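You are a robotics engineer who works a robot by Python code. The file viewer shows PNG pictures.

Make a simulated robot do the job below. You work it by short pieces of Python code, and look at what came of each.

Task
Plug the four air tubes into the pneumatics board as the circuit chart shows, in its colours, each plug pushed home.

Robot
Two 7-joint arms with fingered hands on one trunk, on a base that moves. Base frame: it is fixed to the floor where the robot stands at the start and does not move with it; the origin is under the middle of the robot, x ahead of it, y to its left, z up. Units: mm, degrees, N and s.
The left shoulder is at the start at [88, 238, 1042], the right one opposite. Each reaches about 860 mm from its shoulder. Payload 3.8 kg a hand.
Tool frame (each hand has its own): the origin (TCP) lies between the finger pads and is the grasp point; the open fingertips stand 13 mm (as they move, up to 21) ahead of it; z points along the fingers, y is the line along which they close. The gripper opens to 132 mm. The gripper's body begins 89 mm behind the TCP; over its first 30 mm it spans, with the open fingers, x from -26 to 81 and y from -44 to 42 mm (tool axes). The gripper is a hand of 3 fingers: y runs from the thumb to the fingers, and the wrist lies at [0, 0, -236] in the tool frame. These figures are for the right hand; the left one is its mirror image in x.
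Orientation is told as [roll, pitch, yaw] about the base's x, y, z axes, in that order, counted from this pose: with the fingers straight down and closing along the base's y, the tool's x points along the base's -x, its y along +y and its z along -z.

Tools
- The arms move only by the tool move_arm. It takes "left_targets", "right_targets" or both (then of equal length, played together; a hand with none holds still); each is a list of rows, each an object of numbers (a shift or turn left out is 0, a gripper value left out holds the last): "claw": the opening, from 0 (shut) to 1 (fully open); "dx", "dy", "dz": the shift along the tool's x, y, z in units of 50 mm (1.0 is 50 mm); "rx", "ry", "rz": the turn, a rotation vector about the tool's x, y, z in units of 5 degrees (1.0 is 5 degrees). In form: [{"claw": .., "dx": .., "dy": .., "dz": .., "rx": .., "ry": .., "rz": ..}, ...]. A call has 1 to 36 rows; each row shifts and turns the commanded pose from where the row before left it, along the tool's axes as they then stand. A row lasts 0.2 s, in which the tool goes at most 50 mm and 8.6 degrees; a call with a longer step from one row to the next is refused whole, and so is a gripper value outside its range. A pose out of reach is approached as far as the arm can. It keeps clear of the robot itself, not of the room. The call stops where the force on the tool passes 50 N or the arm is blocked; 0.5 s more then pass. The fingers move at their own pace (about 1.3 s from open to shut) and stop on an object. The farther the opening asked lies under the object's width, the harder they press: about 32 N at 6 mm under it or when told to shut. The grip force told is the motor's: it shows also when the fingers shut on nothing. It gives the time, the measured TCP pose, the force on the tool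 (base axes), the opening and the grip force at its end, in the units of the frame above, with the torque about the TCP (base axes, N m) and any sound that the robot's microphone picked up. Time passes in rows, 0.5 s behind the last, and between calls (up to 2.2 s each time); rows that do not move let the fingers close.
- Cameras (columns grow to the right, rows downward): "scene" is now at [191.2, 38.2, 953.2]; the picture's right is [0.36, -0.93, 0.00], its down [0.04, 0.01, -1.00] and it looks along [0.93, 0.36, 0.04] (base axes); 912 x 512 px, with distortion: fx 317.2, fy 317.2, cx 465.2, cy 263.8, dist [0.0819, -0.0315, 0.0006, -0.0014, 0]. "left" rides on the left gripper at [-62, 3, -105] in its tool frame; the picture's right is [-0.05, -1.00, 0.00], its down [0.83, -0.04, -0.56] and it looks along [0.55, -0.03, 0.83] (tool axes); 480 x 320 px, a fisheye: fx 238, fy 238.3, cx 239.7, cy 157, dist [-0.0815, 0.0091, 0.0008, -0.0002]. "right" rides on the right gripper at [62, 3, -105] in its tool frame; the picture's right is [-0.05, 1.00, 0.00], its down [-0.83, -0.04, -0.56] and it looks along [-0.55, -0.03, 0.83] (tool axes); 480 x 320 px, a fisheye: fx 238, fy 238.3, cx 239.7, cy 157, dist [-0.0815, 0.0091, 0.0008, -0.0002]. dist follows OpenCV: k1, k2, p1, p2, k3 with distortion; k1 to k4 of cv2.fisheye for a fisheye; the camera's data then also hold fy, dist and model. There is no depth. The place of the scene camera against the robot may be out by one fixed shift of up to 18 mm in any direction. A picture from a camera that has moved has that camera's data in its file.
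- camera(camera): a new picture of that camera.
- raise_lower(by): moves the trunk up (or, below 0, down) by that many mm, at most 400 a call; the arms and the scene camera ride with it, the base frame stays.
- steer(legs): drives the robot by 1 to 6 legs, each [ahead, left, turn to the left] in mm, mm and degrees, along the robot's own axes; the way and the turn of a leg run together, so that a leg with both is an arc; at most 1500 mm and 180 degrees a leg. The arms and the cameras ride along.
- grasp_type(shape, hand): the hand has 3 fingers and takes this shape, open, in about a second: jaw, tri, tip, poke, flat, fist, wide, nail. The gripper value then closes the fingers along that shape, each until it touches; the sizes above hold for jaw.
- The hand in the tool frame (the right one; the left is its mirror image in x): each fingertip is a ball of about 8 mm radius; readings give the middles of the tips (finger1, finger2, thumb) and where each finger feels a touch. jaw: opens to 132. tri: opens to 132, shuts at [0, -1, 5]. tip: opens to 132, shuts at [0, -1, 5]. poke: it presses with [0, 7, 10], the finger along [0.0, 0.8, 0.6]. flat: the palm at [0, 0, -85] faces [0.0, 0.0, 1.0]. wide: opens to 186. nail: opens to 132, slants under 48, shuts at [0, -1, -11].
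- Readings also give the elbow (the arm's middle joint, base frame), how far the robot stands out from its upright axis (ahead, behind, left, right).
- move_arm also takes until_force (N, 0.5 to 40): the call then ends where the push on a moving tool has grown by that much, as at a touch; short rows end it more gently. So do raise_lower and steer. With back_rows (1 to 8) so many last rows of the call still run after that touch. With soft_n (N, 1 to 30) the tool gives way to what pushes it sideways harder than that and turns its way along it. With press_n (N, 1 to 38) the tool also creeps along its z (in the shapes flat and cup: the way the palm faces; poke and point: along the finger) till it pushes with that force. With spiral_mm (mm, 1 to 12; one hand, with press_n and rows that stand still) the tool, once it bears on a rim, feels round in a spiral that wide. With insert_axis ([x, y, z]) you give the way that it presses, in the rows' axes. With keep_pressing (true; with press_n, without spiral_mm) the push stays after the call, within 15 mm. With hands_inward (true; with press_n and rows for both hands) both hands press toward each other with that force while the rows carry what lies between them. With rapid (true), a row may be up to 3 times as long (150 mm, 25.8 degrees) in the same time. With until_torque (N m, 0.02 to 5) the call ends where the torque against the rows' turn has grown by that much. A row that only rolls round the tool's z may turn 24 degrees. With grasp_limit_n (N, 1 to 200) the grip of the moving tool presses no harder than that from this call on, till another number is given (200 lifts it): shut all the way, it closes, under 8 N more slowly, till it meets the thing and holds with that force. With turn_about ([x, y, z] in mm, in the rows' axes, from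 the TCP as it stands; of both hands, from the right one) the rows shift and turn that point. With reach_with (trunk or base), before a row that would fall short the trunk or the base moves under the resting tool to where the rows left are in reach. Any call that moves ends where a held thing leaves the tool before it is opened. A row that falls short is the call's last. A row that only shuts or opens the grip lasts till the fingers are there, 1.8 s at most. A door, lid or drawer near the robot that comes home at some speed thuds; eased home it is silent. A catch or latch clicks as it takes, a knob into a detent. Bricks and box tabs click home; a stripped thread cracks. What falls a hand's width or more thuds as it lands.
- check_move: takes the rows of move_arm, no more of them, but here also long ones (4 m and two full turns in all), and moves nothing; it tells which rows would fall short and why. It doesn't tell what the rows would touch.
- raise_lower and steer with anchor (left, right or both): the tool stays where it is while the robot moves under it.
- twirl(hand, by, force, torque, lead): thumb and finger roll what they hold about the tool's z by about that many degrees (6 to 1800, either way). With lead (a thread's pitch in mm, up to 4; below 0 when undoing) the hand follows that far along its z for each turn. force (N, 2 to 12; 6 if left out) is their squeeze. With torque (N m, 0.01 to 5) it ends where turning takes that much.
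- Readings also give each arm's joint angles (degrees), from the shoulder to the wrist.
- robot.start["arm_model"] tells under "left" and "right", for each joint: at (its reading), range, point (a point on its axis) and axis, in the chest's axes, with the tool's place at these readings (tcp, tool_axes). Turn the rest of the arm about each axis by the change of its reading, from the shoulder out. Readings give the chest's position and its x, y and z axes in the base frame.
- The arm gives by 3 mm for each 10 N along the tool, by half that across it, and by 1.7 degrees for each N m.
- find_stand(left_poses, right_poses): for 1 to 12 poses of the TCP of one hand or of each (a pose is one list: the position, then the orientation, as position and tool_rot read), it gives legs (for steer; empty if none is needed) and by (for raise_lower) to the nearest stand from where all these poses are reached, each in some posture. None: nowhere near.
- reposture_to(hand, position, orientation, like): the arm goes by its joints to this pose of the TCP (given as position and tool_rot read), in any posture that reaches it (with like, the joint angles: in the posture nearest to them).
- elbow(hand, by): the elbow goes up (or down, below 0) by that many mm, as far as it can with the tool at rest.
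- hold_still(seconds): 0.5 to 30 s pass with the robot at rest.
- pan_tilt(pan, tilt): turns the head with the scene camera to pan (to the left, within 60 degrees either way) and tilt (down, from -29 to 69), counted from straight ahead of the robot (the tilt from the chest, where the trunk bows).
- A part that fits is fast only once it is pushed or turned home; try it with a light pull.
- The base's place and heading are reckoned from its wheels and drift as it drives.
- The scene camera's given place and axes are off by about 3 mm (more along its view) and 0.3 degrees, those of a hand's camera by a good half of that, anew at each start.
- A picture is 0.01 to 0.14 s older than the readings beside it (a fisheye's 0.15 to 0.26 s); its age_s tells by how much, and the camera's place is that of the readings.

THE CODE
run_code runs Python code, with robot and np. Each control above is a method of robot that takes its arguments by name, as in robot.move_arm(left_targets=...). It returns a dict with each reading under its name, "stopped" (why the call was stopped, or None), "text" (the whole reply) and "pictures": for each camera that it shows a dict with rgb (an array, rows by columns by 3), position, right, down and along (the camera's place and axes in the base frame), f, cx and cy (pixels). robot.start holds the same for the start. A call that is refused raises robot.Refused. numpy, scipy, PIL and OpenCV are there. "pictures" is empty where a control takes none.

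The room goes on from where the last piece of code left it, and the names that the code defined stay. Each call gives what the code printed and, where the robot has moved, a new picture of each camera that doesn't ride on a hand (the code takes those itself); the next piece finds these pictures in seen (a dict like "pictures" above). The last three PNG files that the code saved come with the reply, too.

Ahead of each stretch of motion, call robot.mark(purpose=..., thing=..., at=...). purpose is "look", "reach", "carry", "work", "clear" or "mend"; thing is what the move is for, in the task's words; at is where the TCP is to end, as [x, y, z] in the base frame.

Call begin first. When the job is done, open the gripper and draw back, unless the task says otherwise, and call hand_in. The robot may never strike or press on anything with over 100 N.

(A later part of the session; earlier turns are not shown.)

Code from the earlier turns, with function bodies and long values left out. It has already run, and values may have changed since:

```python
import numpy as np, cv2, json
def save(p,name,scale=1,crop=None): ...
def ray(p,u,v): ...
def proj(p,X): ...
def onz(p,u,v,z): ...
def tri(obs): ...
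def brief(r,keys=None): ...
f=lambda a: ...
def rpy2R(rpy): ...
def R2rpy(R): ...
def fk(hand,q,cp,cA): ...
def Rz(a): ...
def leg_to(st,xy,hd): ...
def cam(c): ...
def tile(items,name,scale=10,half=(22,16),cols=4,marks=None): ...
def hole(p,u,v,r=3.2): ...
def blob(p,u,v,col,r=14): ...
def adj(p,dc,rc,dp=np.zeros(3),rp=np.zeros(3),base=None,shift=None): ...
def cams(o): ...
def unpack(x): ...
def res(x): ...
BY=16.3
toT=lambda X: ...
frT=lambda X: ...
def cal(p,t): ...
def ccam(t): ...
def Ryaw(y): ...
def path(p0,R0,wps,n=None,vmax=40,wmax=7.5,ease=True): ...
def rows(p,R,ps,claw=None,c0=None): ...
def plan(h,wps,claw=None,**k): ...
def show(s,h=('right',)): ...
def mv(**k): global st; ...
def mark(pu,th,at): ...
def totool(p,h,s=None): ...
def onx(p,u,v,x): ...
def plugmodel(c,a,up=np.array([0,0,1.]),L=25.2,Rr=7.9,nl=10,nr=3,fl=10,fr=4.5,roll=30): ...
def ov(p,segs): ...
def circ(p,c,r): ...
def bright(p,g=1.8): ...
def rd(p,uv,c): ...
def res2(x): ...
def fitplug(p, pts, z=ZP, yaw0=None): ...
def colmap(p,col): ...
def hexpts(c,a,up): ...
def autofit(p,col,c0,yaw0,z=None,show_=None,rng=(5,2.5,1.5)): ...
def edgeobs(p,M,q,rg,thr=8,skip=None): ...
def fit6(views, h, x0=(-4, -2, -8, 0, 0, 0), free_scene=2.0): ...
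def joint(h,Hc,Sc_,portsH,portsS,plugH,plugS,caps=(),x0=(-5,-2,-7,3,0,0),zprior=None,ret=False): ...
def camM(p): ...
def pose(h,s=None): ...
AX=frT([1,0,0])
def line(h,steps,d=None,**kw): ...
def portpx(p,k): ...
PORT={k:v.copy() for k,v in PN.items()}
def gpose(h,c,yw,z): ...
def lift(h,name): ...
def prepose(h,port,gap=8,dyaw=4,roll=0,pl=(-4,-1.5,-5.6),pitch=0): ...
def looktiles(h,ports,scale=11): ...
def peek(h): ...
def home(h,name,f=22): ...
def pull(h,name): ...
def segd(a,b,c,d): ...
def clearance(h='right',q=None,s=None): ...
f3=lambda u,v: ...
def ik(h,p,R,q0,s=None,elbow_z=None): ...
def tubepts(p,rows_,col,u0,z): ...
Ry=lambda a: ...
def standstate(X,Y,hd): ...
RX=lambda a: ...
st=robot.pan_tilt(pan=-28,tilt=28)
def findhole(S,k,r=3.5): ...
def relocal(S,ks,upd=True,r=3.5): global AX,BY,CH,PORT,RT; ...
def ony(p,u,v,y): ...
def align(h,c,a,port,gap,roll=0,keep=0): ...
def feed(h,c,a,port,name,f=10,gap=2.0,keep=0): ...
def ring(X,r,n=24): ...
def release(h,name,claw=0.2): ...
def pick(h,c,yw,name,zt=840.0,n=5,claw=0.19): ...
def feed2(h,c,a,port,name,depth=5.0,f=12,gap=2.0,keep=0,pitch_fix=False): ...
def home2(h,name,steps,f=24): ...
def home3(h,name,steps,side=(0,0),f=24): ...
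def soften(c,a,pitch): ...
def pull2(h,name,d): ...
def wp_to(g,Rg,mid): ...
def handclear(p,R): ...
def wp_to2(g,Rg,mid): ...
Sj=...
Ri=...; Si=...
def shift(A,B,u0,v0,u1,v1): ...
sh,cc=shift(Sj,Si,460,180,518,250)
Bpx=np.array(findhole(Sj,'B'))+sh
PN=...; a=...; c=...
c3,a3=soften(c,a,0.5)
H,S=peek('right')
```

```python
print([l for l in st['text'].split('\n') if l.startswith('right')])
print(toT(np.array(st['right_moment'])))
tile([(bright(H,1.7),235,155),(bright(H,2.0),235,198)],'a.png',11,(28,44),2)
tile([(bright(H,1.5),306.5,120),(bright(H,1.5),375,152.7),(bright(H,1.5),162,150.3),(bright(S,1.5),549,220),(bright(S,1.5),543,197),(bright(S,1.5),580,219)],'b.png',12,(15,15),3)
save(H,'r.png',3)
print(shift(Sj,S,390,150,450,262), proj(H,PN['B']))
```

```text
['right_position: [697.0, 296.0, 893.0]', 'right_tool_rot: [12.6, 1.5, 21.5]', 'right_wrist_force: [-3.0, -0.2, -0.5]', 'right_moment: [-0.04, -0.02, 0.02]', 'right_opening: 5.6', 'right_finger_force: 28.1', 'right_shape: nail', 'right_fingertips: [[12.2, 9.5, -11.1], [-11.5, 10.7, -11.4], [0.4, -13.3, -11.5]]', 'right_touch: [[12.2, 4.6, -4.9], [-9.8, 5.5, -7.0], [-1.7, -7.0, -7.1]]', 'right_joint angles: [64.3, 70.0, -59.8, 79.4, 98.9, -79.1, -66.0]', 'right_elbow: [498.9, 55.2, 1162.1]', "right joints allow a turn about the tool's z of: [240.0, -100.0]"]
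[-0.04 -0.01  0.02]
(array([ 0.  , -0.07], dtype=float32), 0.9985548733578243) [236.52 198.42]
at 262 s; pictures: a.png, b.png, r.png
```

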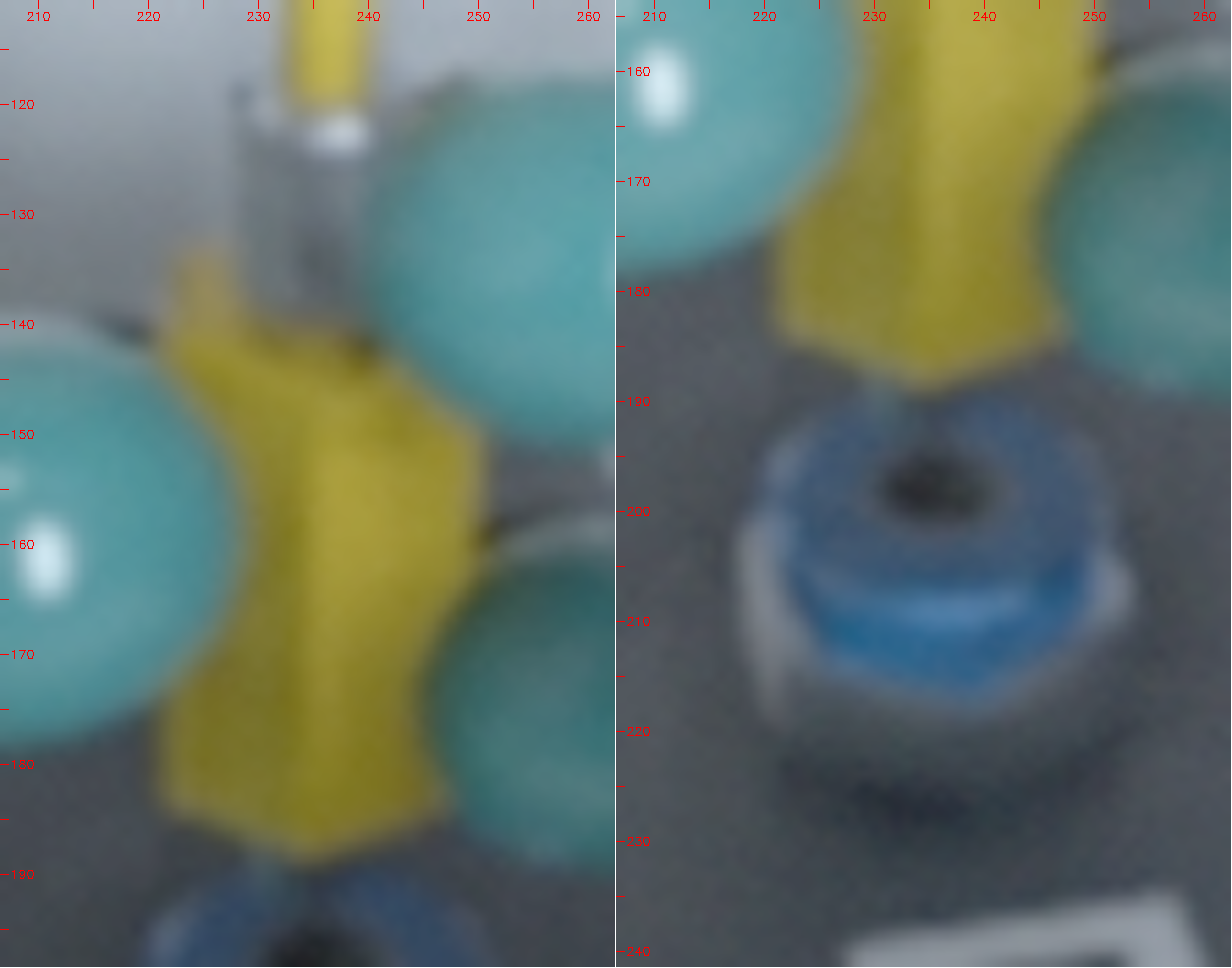

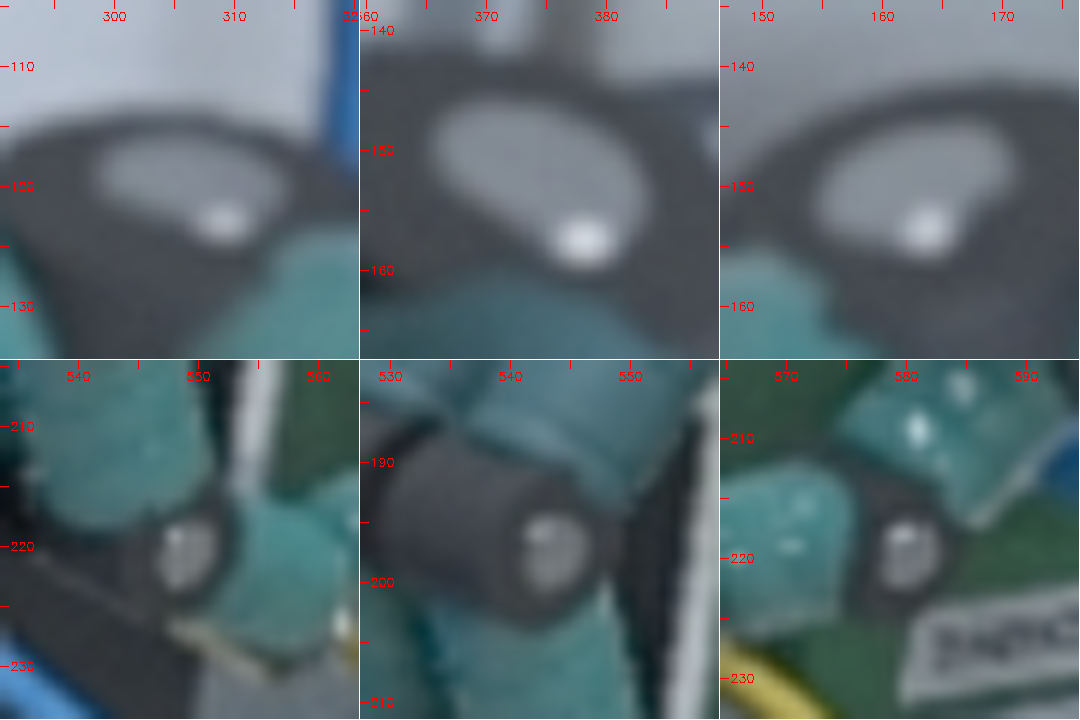

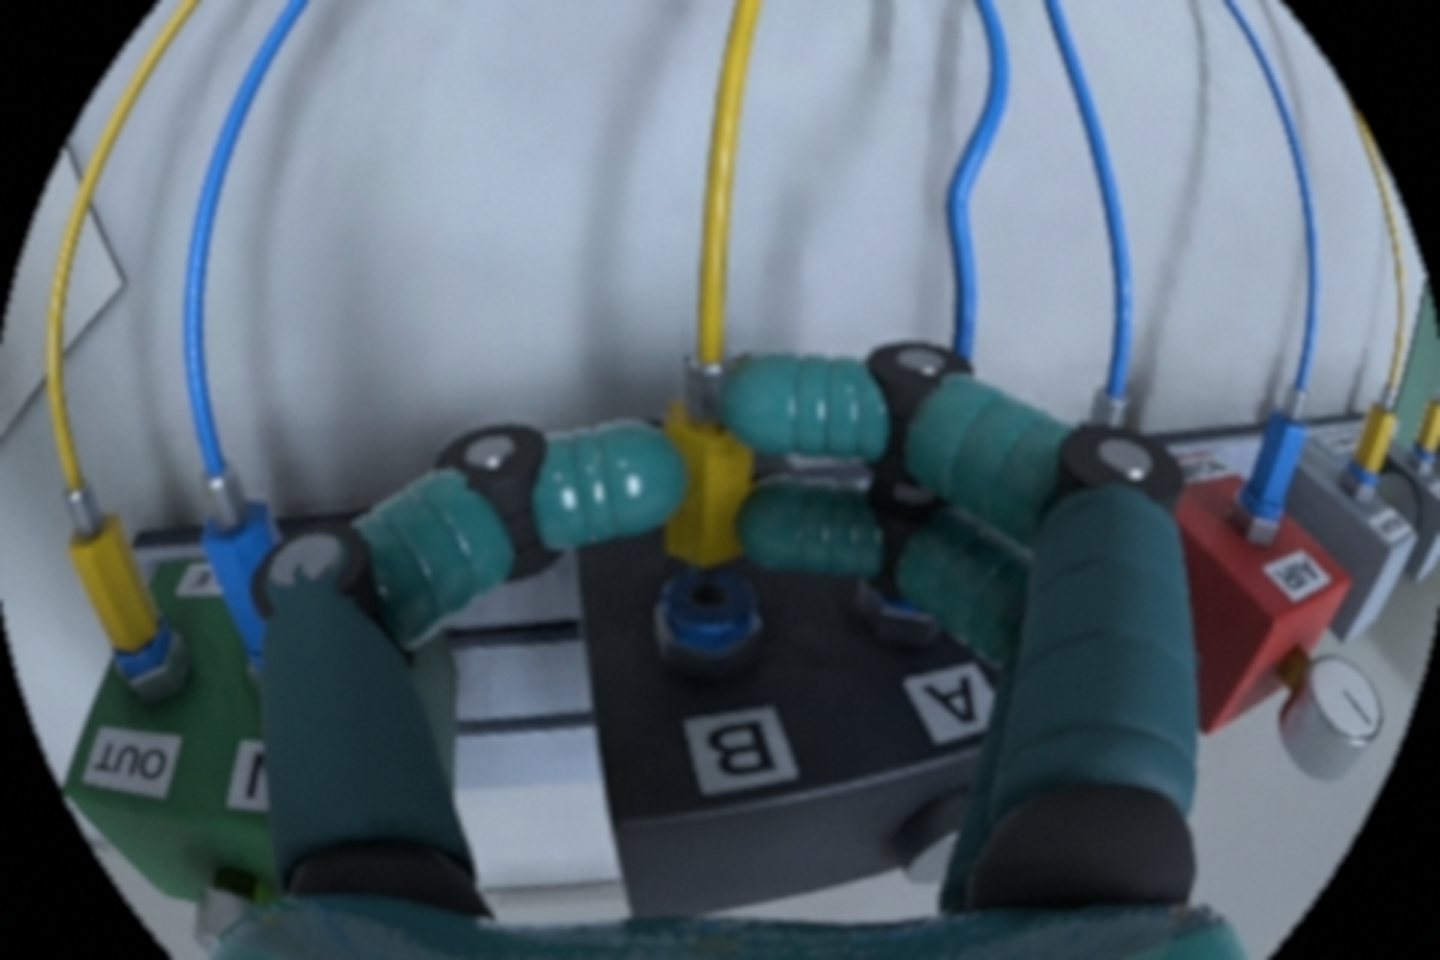

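```python
Bpx=np.array(findhole(Sj,'B'))+[0,-0.07]
c,a,PN,x=joint('right',H,S,{'B':(235.5,198.4)},{'B':tuple(Bpx)},
 {(1,90):(234.3,189.2),(1,150):(221.2,183.8),(1,30):(246.8,184.3),(-1,90):(235.5,143.8),(-1,210):(222.7,132.8),(-1,150):(221,141.8),'fer':(236.2,118.5)},
 {'fer':(562,227.5)},
 caps=[((306.3,119.7),(549,220.5)),((374.5,152.4),(543.6,197.3)),((162.7,150),(580.2,219.8))],x0=(-5,-1,-6,4,0,0),zprior=(-5.8,0.9))
print(toT(PN['B']), toT(c+a*22.5)-toT(PN['B']))
p,R=pose('right')
for L in (20,21,22.5): print(L,proj(H,c+a*L))
```

```text
cost 7.9 n 47 plug(tool) [-4.83 -0.37 -6.34  5.14 -3.73  0.14] sd [0.59 0.18 0.78 0.53 1.35 1.6 ] 
 board [ 0.36 -1.47  0.57 -0.  ] [1.32 0.92 1.35 0.49] scene [-2.07 -0.97  1.19 -0.01 -0.02 -0.02] scale,fer [0.04 9.21]
 plug T [757.77  83.33 898.91] axis T [ 1.   -0.02  0.02] yaw -0.9 pitch 1.1
 caps tool [array([ 19.9,  31.8, -14.9]), array([ 20.4,  51.5, -43.1]), array([  9.1, -32.6, -16.6])]
[781.56  83.43 901.27] [-1.3  -0.47 -1.93]
20 [234.03 190.88]
21 [233.99 192.3 ]
22.5 [233.92 194.41]
at 262 s; pictures: none, as the robot has not moved
```

```python
p,R=pose('right'); d=-AX*3.5+R@np.array([0,0.7,-3.0])
mark('mend','yellow plug into B',p+d)
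mv(right_targets=line('right',[1.5,1.0],d=-AX)+line('right',[0.5,0.5],d=d+AX*2.5))
H2=ccam('right'); S2=ccam('scene'); p,R=pose('right'); print(toT(p),R2rpy(R))
tile([(bright(H2,1.7),235,155),(bright(H2,2.0),235,198)],'a.png',11,(28,44),2)
tile([(bright(S2,1.5),549,218),(bright(S2,1.5),545,195),(bright(S2,1.5),581,218),(bright(S2,1.5),563,226)],'b.png',12,(15,15),4)
print(shift(Sj,S2,390,150,450,262), proj(H2,PN['B']))
```

```text
t 262.8 stopped None | base [92.8, 411.4, 24.7] chest [77.3, 401.8, 1183.3]
right T [749.4  85.2 897.3] rpy [12.7, 1.6, 21.7] F(T) [-0.3 -0.2 -0.9] open 5.6 grip 28.2 
   tips [[12.2, 9.5, -11.1], [-11.5, 10.7, -11.4], [0.4, -13.3, -11.5]] q [64.2, 70.7, -59.6, 80.6, 99.0, -79.2, -65.4] elbowT [ 490.  -94. 1164.]
  > right_touch: [[11.0, 3.7, -5.9], [-8.4, 5.6, -5.6], [-1.4, -6.9, -7.2]]
  > right joints allow a turn about the tool's z of: [240.0, -100.0]
[750.01  86.04 895.65] [12.67  1.46 21.53]
(array([-0.04, -0.22], dtype=float32), 0.9953611724514553) [231.87 199.02]
at 263 s; pictures: scene, a.png, b.png
```

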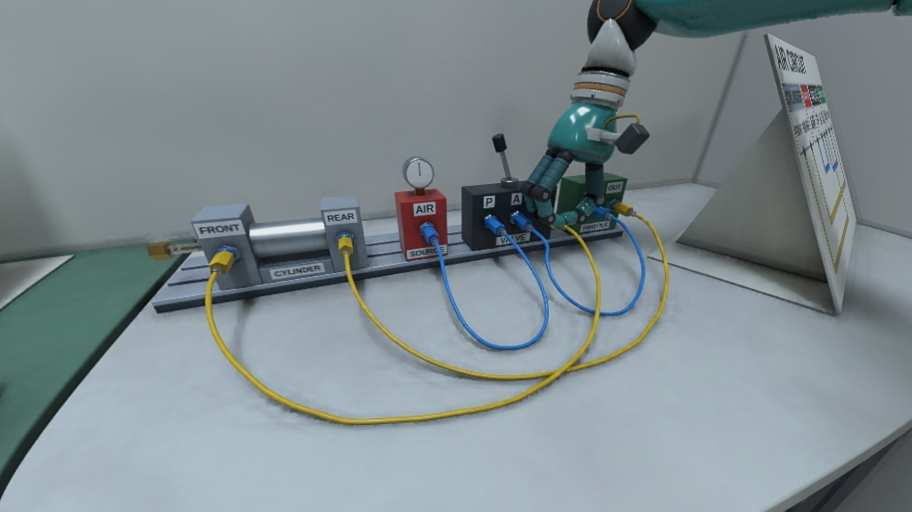

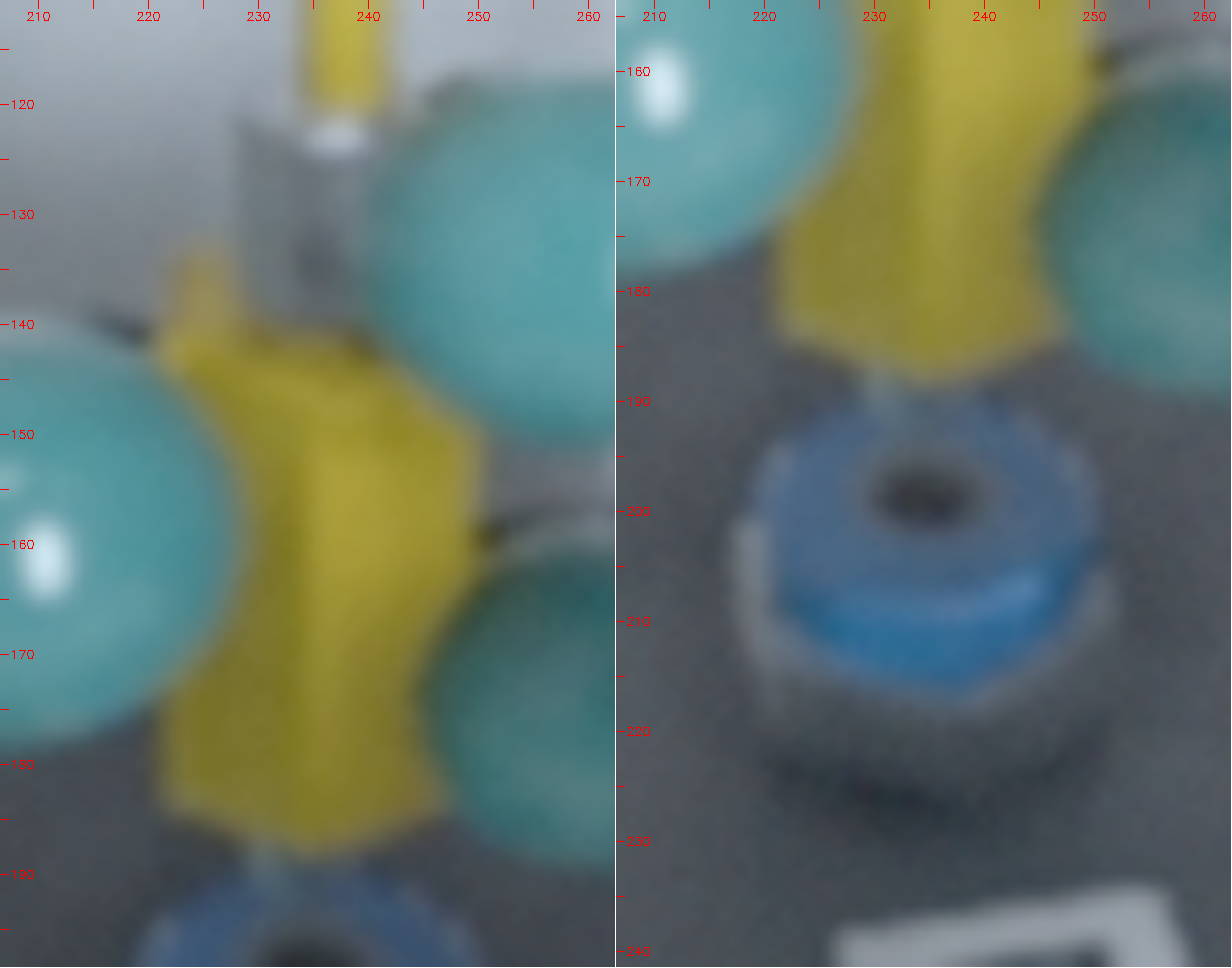

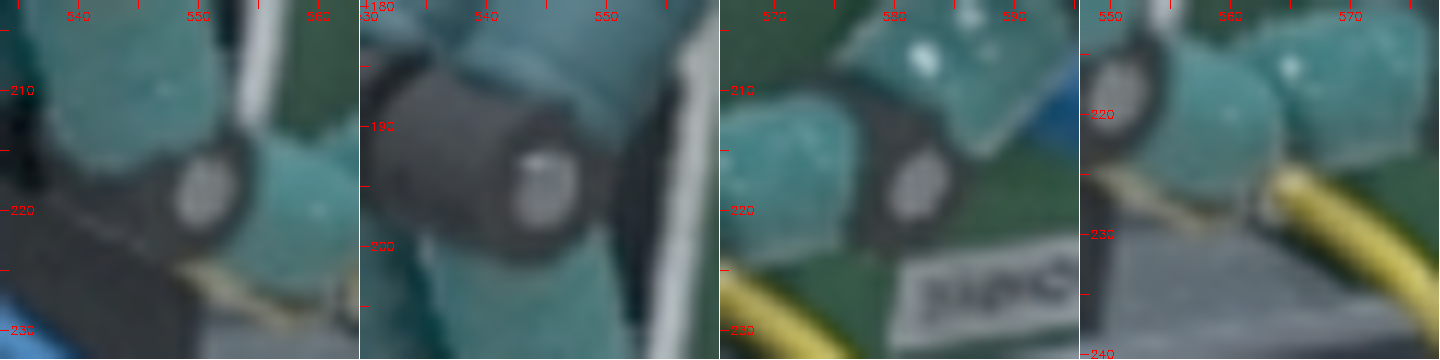

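```python
Bpx=np.array(findhole(Sj,'B'))+[-0.04,-0.22]
c,a,PN,x=joint('right',H2,S2,{'B':(234.5,198.8)},{'B':tuple(Bpx)},
 {(1,90):(234.5,188.8),(1,150):(221.3,183.8),(1,30):(246.8,184.0),(-1,90):(235.5,143.8),(-1,210):(222.7,132.8),(-1,150):(221,141.8),'fer':(236.8,118.5)},
 {'fer':(563.5,226.2)},
 caps=[((306.3,119.7),(550.6,218.4)),((374.5,152.4),(545,195.3)),((162.7,150),(582,217.8))],x0=(-5,-1,-6,4,0,0),zprior=(-5.8,0.9))
print(toT(PN['B']), toT(c+a*22.5)-toT(PN['B']))
```

```text
cost 7.8 n 47 plug(tool) [-4.82 -0.31 -6.26  5.24 -3.37  0.12] sd [0.55 0.18 0.73 0.55 1.43 1.64] 
 board [-0.19 -0.18  0.71 -0.01] [1.32 0.91 1.34 0.49] scene [-1.88 -0.43  0.75 -0.   -0.03  0.01] scale,fer [0.   9.23]
 plug T [755.1   84.81 901.57] axis T [ 1.   -0.01  0.01] yaw -0.8 pitch 0.7
 caps tool [array([ 20.2,  31.7, -15.5]), array([ 20.5,  51.5, -43.2]), array([  9.6, -32.2, -17.6])]
[781.39  84.86 901.41] [-3.79 -0.38  0.42]
at 263 s; pictures: none, as the robot has not moved
```

```python
ok=home3('right','yellow plug into B',[1.0,1.2,1.4,1.4,1.4,1.3],side=(0.0,0.9),f=13)
print(ok); H,S=peek('right')
```

```text
t 264.6 stopped None | base [92.8, 411.4, 24.7] chest [76.7, 401.5, 1183.3]
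right T [755.3  85.7 897.5] rpy [12.7, 1.5, 21.6] F(T) [-4.7 -0.4  0.7] open 5.8 grip 28.5 
   tips [[12.2, 9.5, -11.1], [-11.5, 10.7, -11.4], [0.4, -13.3, -11.5]] q [64.9, 69.6, -59.6, 78.4, 99.0, -80.0, -66.4] elbowT [ 494.  -90. 1162.]
  > left_mean force: [0.18, -0.52, -0.09]
  > right_mean force: [-5.19, -2.43, 0.52]
  > right_touch: [[11.7, 4.1, -4.7], [-9.6, 5.5, -6.2], [-1.9, -7.6, -6.5]]
  > right joints allow a turn about the tool's z of: [240.0, -100.0]
False
[756.56  85.4  897.98] [12.66  1.62 21.5 ]
at 265 s; pictures: scene, a.png
```

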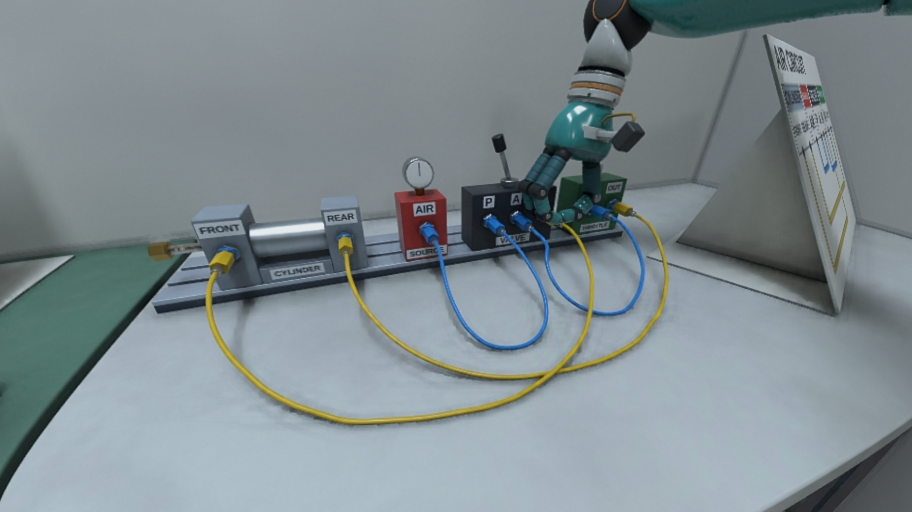

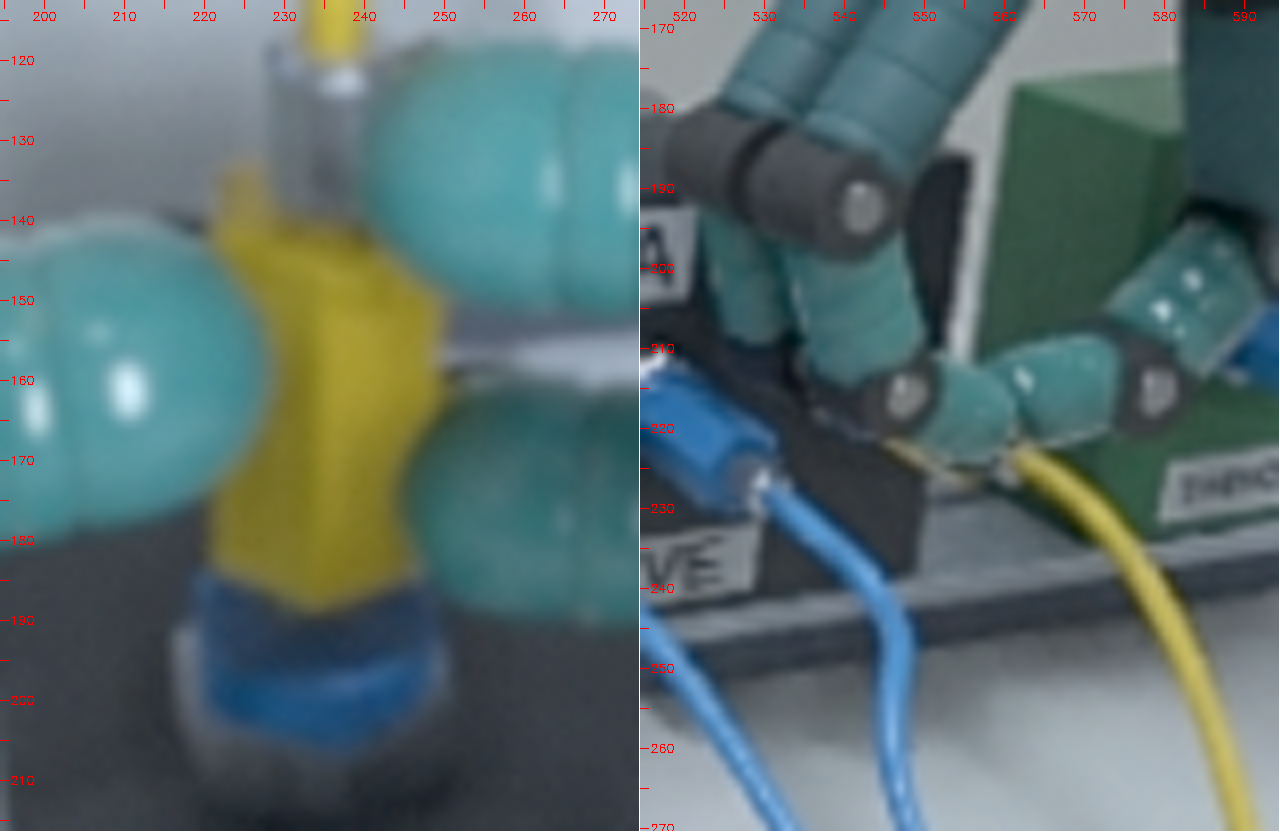

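```python
ok=home3('right','yellow plug into B',[1.5,2,2,2,1.5,1.5,1.5,1.0],side=(-0.4,0.0),f=25)
print(ok, clearance()[0])
if ok and st['stopped'] is None:
    F=toT(np.array(st['right_mean force']))[0]
    pull2('right','yellow plug in B',0.51*(6-F))
H,S=peek('right')
```

```text
t 266.8 stopped None | base [92.7, 411.4, 24.7] chest [74.3, 401.7, 1184.3]
right T [760.   86.1 896.2] rpy [12.7, 2.0, 21.7] F(T) [-21.1  -1.2  -0.2] open 5.5 grip 28.1 
   tips [[12.7, 10.3, -11.4], [-11.5, 10.7, -11.4], [0.4, -13.3, -11.5]] q [65.7, 68.0, -59.7, 75.4, 98.8, -80.9, -67.8] elbowT [ 502.  -82. 1157.]
  > left_mean force: [0.11, 0.35, 0.06]
  > right_mean force: [-18.96, -6.85, 0.89]
  > right_touch: [[10.7, 4.5, -3.1], [-10.4, 5.9, -5.7], [-1.9, -7.3, -5.9]]
  > right joints allow a turn about the tool's z of: [240.0, -100.0]
  > heard: snap
True [184.  70. 144.]
t 268.1 stopped None | base [92.9, 411.4, 24.7] chest [77.3, 402.0, 1185.1]
right T [759.7  86.  896.5] rpy [12.9, 1.2, 21.4] F(T) [ 8.2 -1.1 -1.4] open 5.4 grip 26.8 
   tips [[12.7, 10.3, -11.4], [-11.5, 10.7, -11.4], [0.4, -13.3, -11.5]] q [64.9, 69.2, -59.1, 77.6, 98.6, -79.9, -66.7] elbowT [ 499.  -90. 1161.]
  > left_mean force: [0.0, 0.16, -0.2]
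  > right_mean force: [8.46, 0.72, -0.69]
  > right_touch: [[14.1, 4.4, -5.3], [-9.3, 6.3, -6.1], [-0.4, -7.4, -6.8]]
  > right joints allow a turn about the tool's z of: [240.0, -100.0]
[762.89  85.74 897.72] [12.66  1.1  21.36]
at 268 s; pictures: scene, a.png
```

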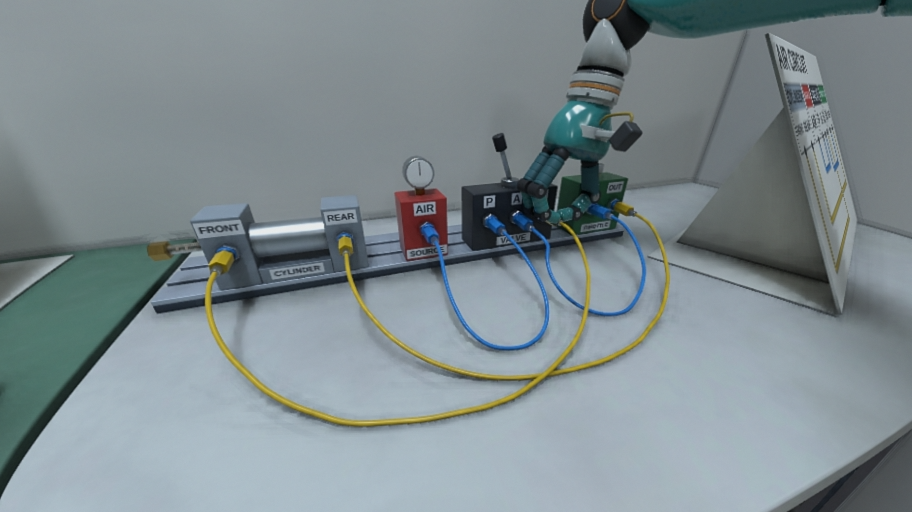

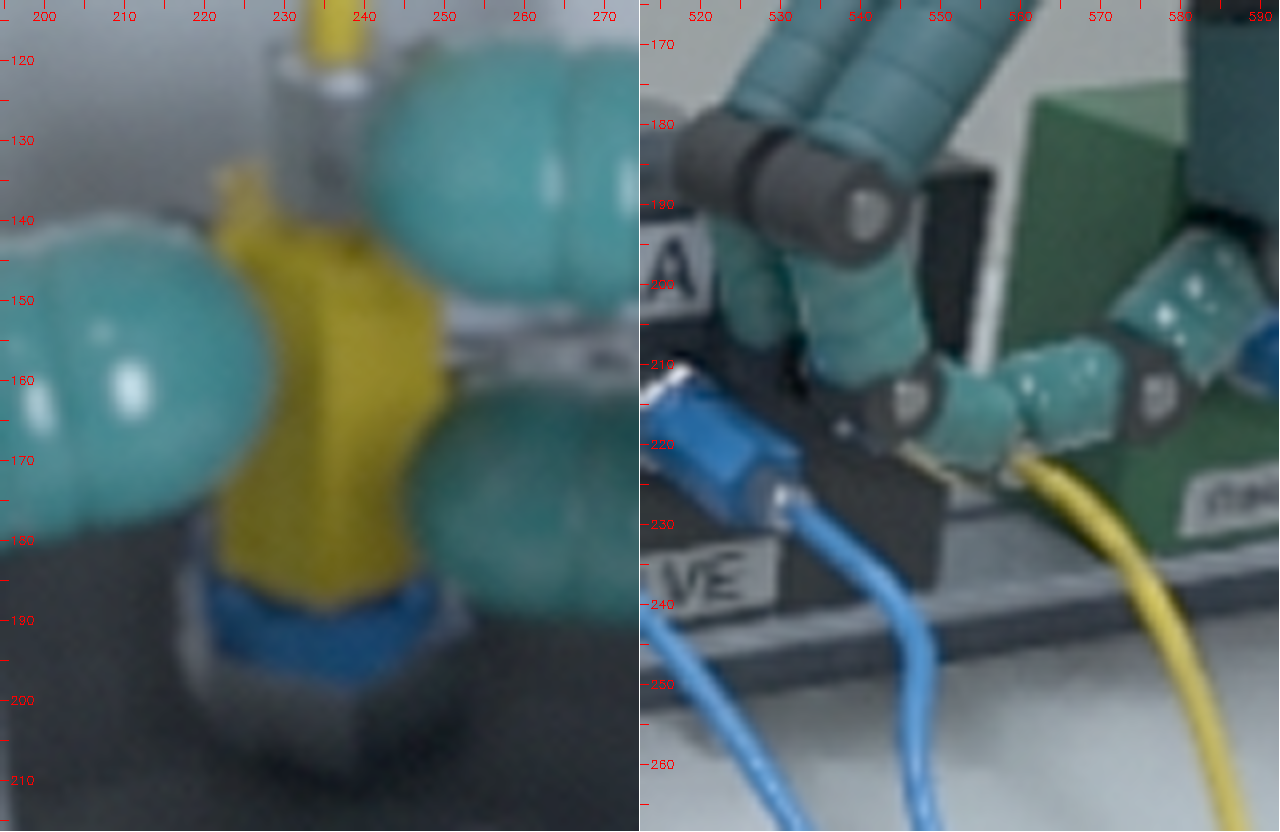

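```python
release('right','yellow plug in B',claw=0.18)
p,R=pose('right'); print(toT(p),R2rpy(R))
if st['stopped'] is None and np.linalg.norm(st['right_wrist_force'])<4:
    gE=frT([610,130,1010]); RE=Ryaw(BY+3)
    ps=path(p,R,[(p-R[:,2]*28-AX*5,R),(frT([705,100,965]),None),(gE,RE)],vmax=40,wmax=8)
    rr=rows(p,R,ps,claw=0.18); q=np.array(st['right_joint angles']); cl=[]
    for r_,(pp,RR) in zip(rr,ps):
        if toT(pp)[0]<705: r_['claw']=1.0
        q,e=ik('right',pp,RR,q); cl.append(clearance('right',q)[0].min())
    print(cl)
    if min(cl)>60:
        mark('clear','pneumatics board',gE)
        mv(right_targets=rr+[dict(claw=1.0)])
S=ccam('scene'); H=ccam('right'); save(H,'r.png',3)
tile([(bright(S,1.3),*(proj(S,PORT[k]-AX*14))) for k in ('FRONT','REAR','AIR','P','A','B','IN','OUT')],'a.png',8,(26,26),4)
tile([(bright(S,1.3),815,175)],'b.png',4,(70,145),1)
```

```text
t 269.8 stopped None | base [92.8, 411.4, 24.7] chest [76.7, 402.4, 1183.8]
right T [761.4  84.7 895.3] rpy [12.8, 1.4, 21.6] F(T) [-0.6  0.4  0.1] open 23.0 grip 0.0 
   tips [[12.2, 20.1, -11.0], [-12.4, 19.8, -10.6], [0.1, -20.5, -12.4]] q [65.1, 68.6, -59.2, 76.5, 98.6, -80.4, -67.3] elbowT [ 500.  -85. 1158.]
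  > right joints allow a turn about the tool's z of: [240.0, -100.0]
[763.31  86.06 896.64] [12.62  1.46 21.5 ]
[np.float64(72.0), np.float64(86.0), np.float64(110.0), np.float64(135.0), np.float64(161.0), np.float64(186.0), np.float64(204.0), np.float64(211.0)]
t 271.7 stopped None | base [92.8, 411.4, 24.7] chest [76.3, 402.8, 1183.6]
right T [ 605.6  128.1 1011. ] rpy [0.2, 0.0, 19.6] F(T) [-0.6  0.4 -0.6] open 131.6 grip 0.2 
   tips [[12.1, 74.1, 6.5], [-11.9, 73.9, 5.9], [0.4, -75.7, 4.1]] q [72.8, 85.1, -55.4, 123.0, 99.4, -91.1, -29.1] elbowT [ 449. -127. 1236.]
  > right joints allow a turn about the tool's z of: [200.0, -140.0]
at 272 s; pictures: scene, r.png, a.png, b.png
```

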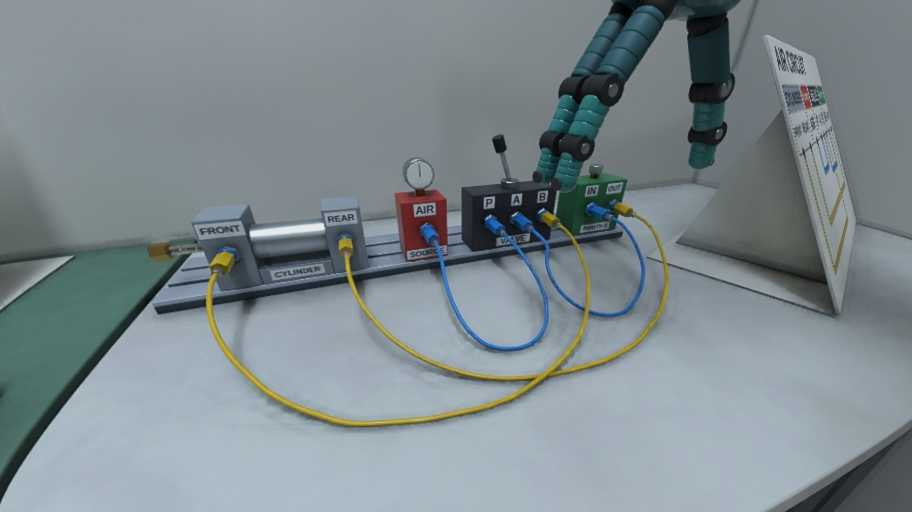

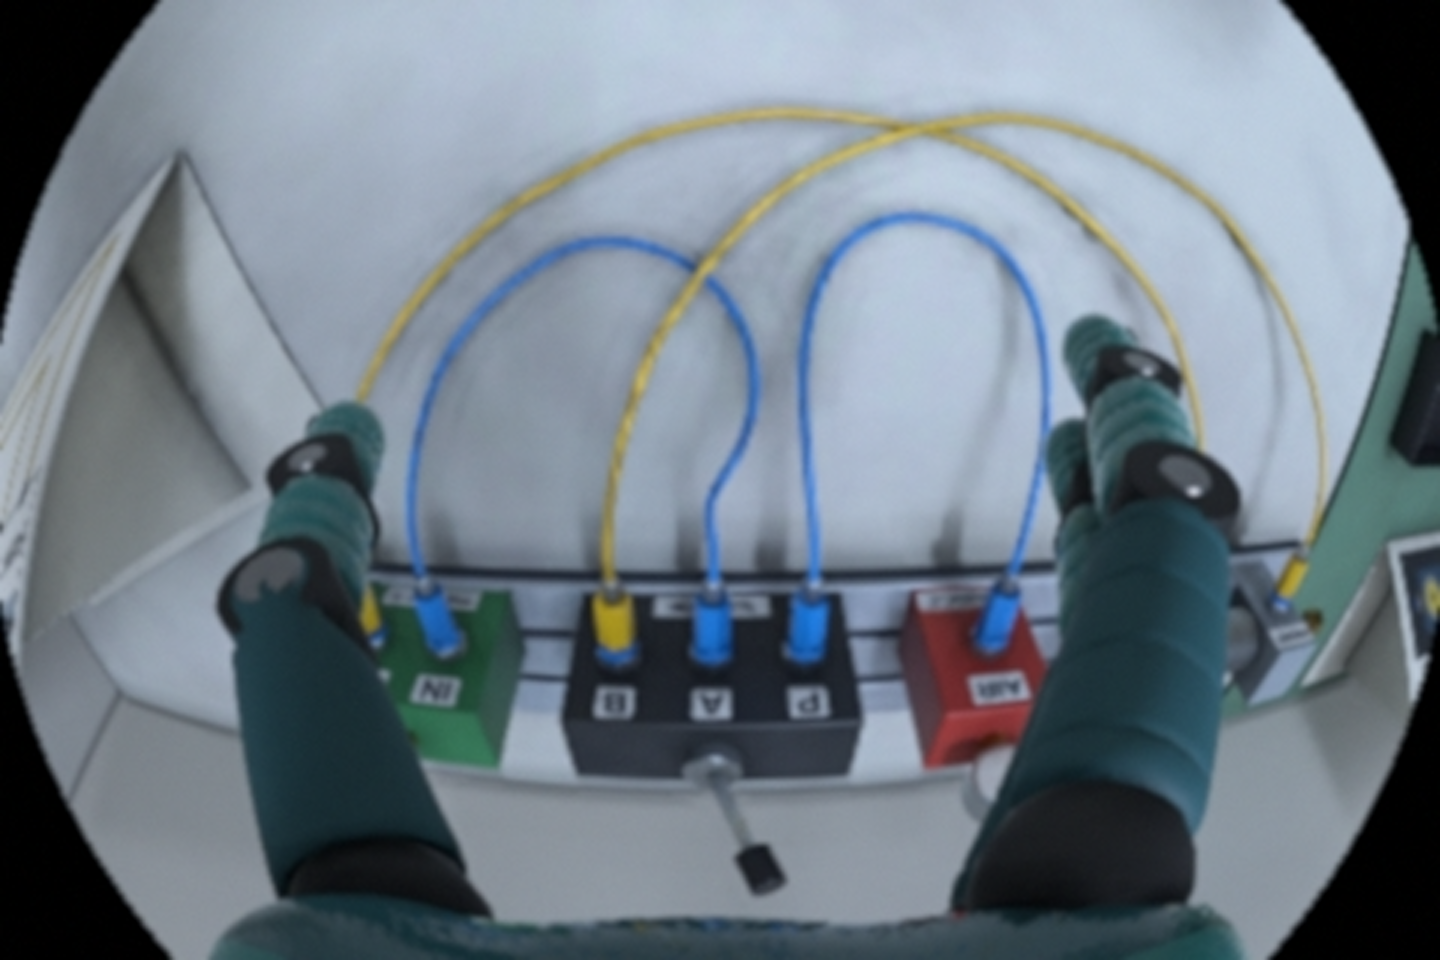

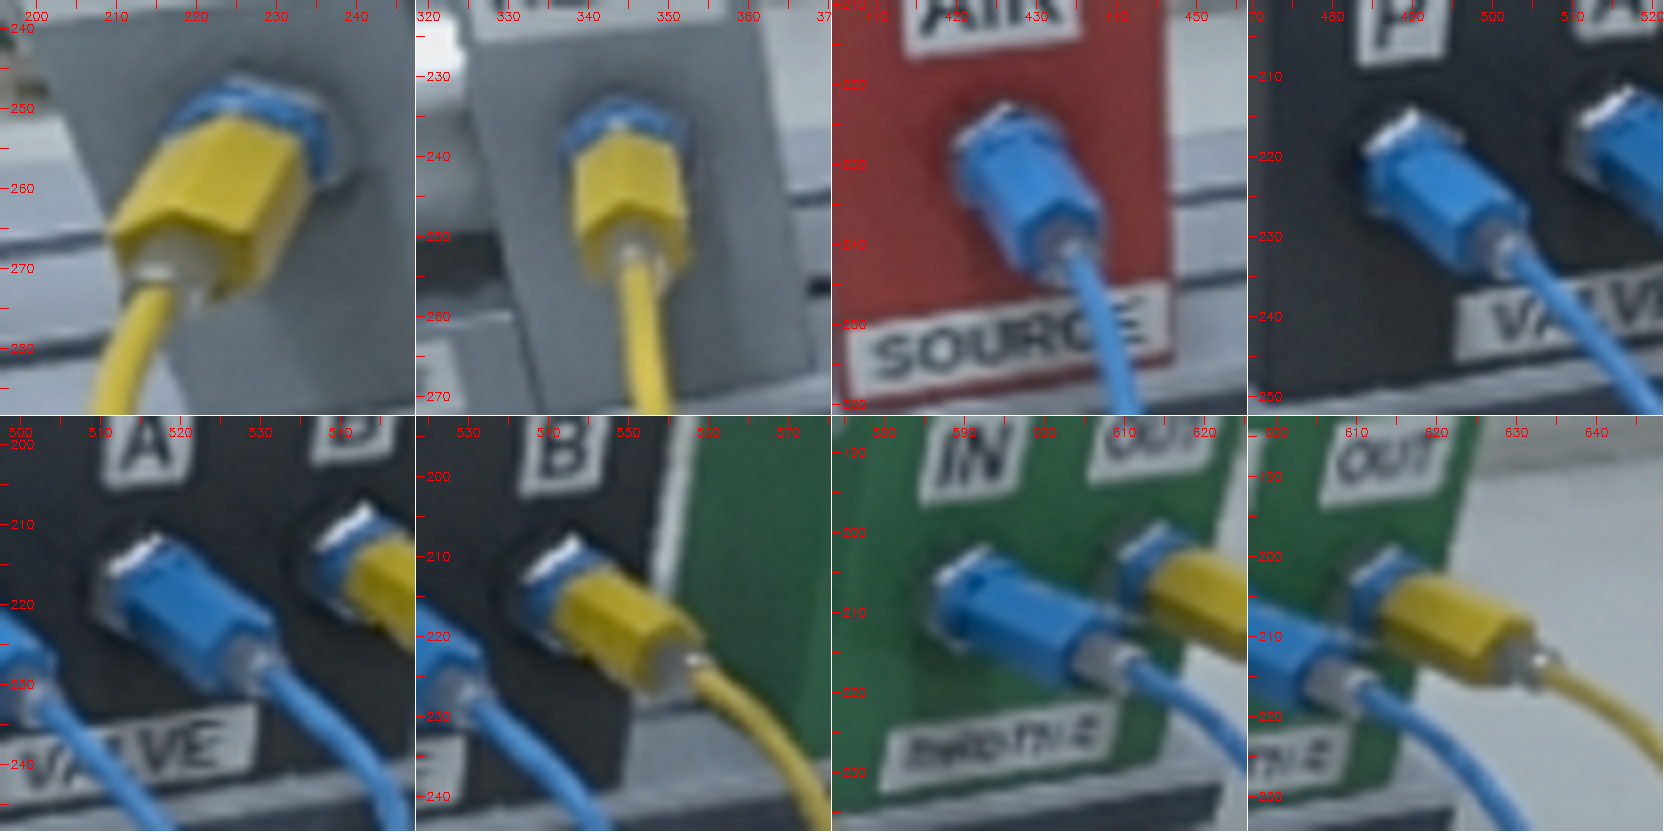

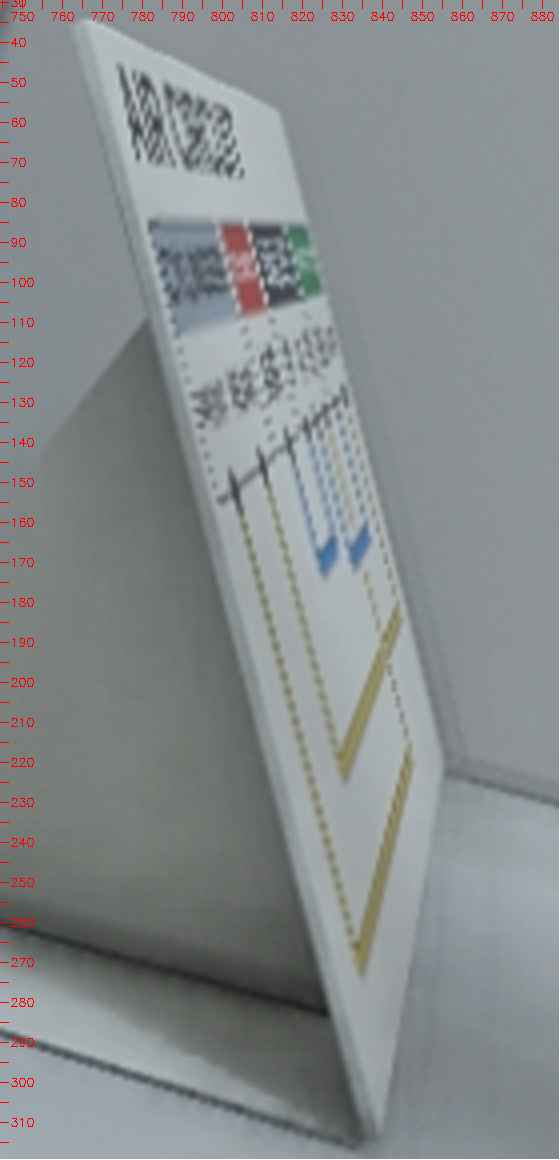

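Request:
hand_in()

```text
Handed in.
```

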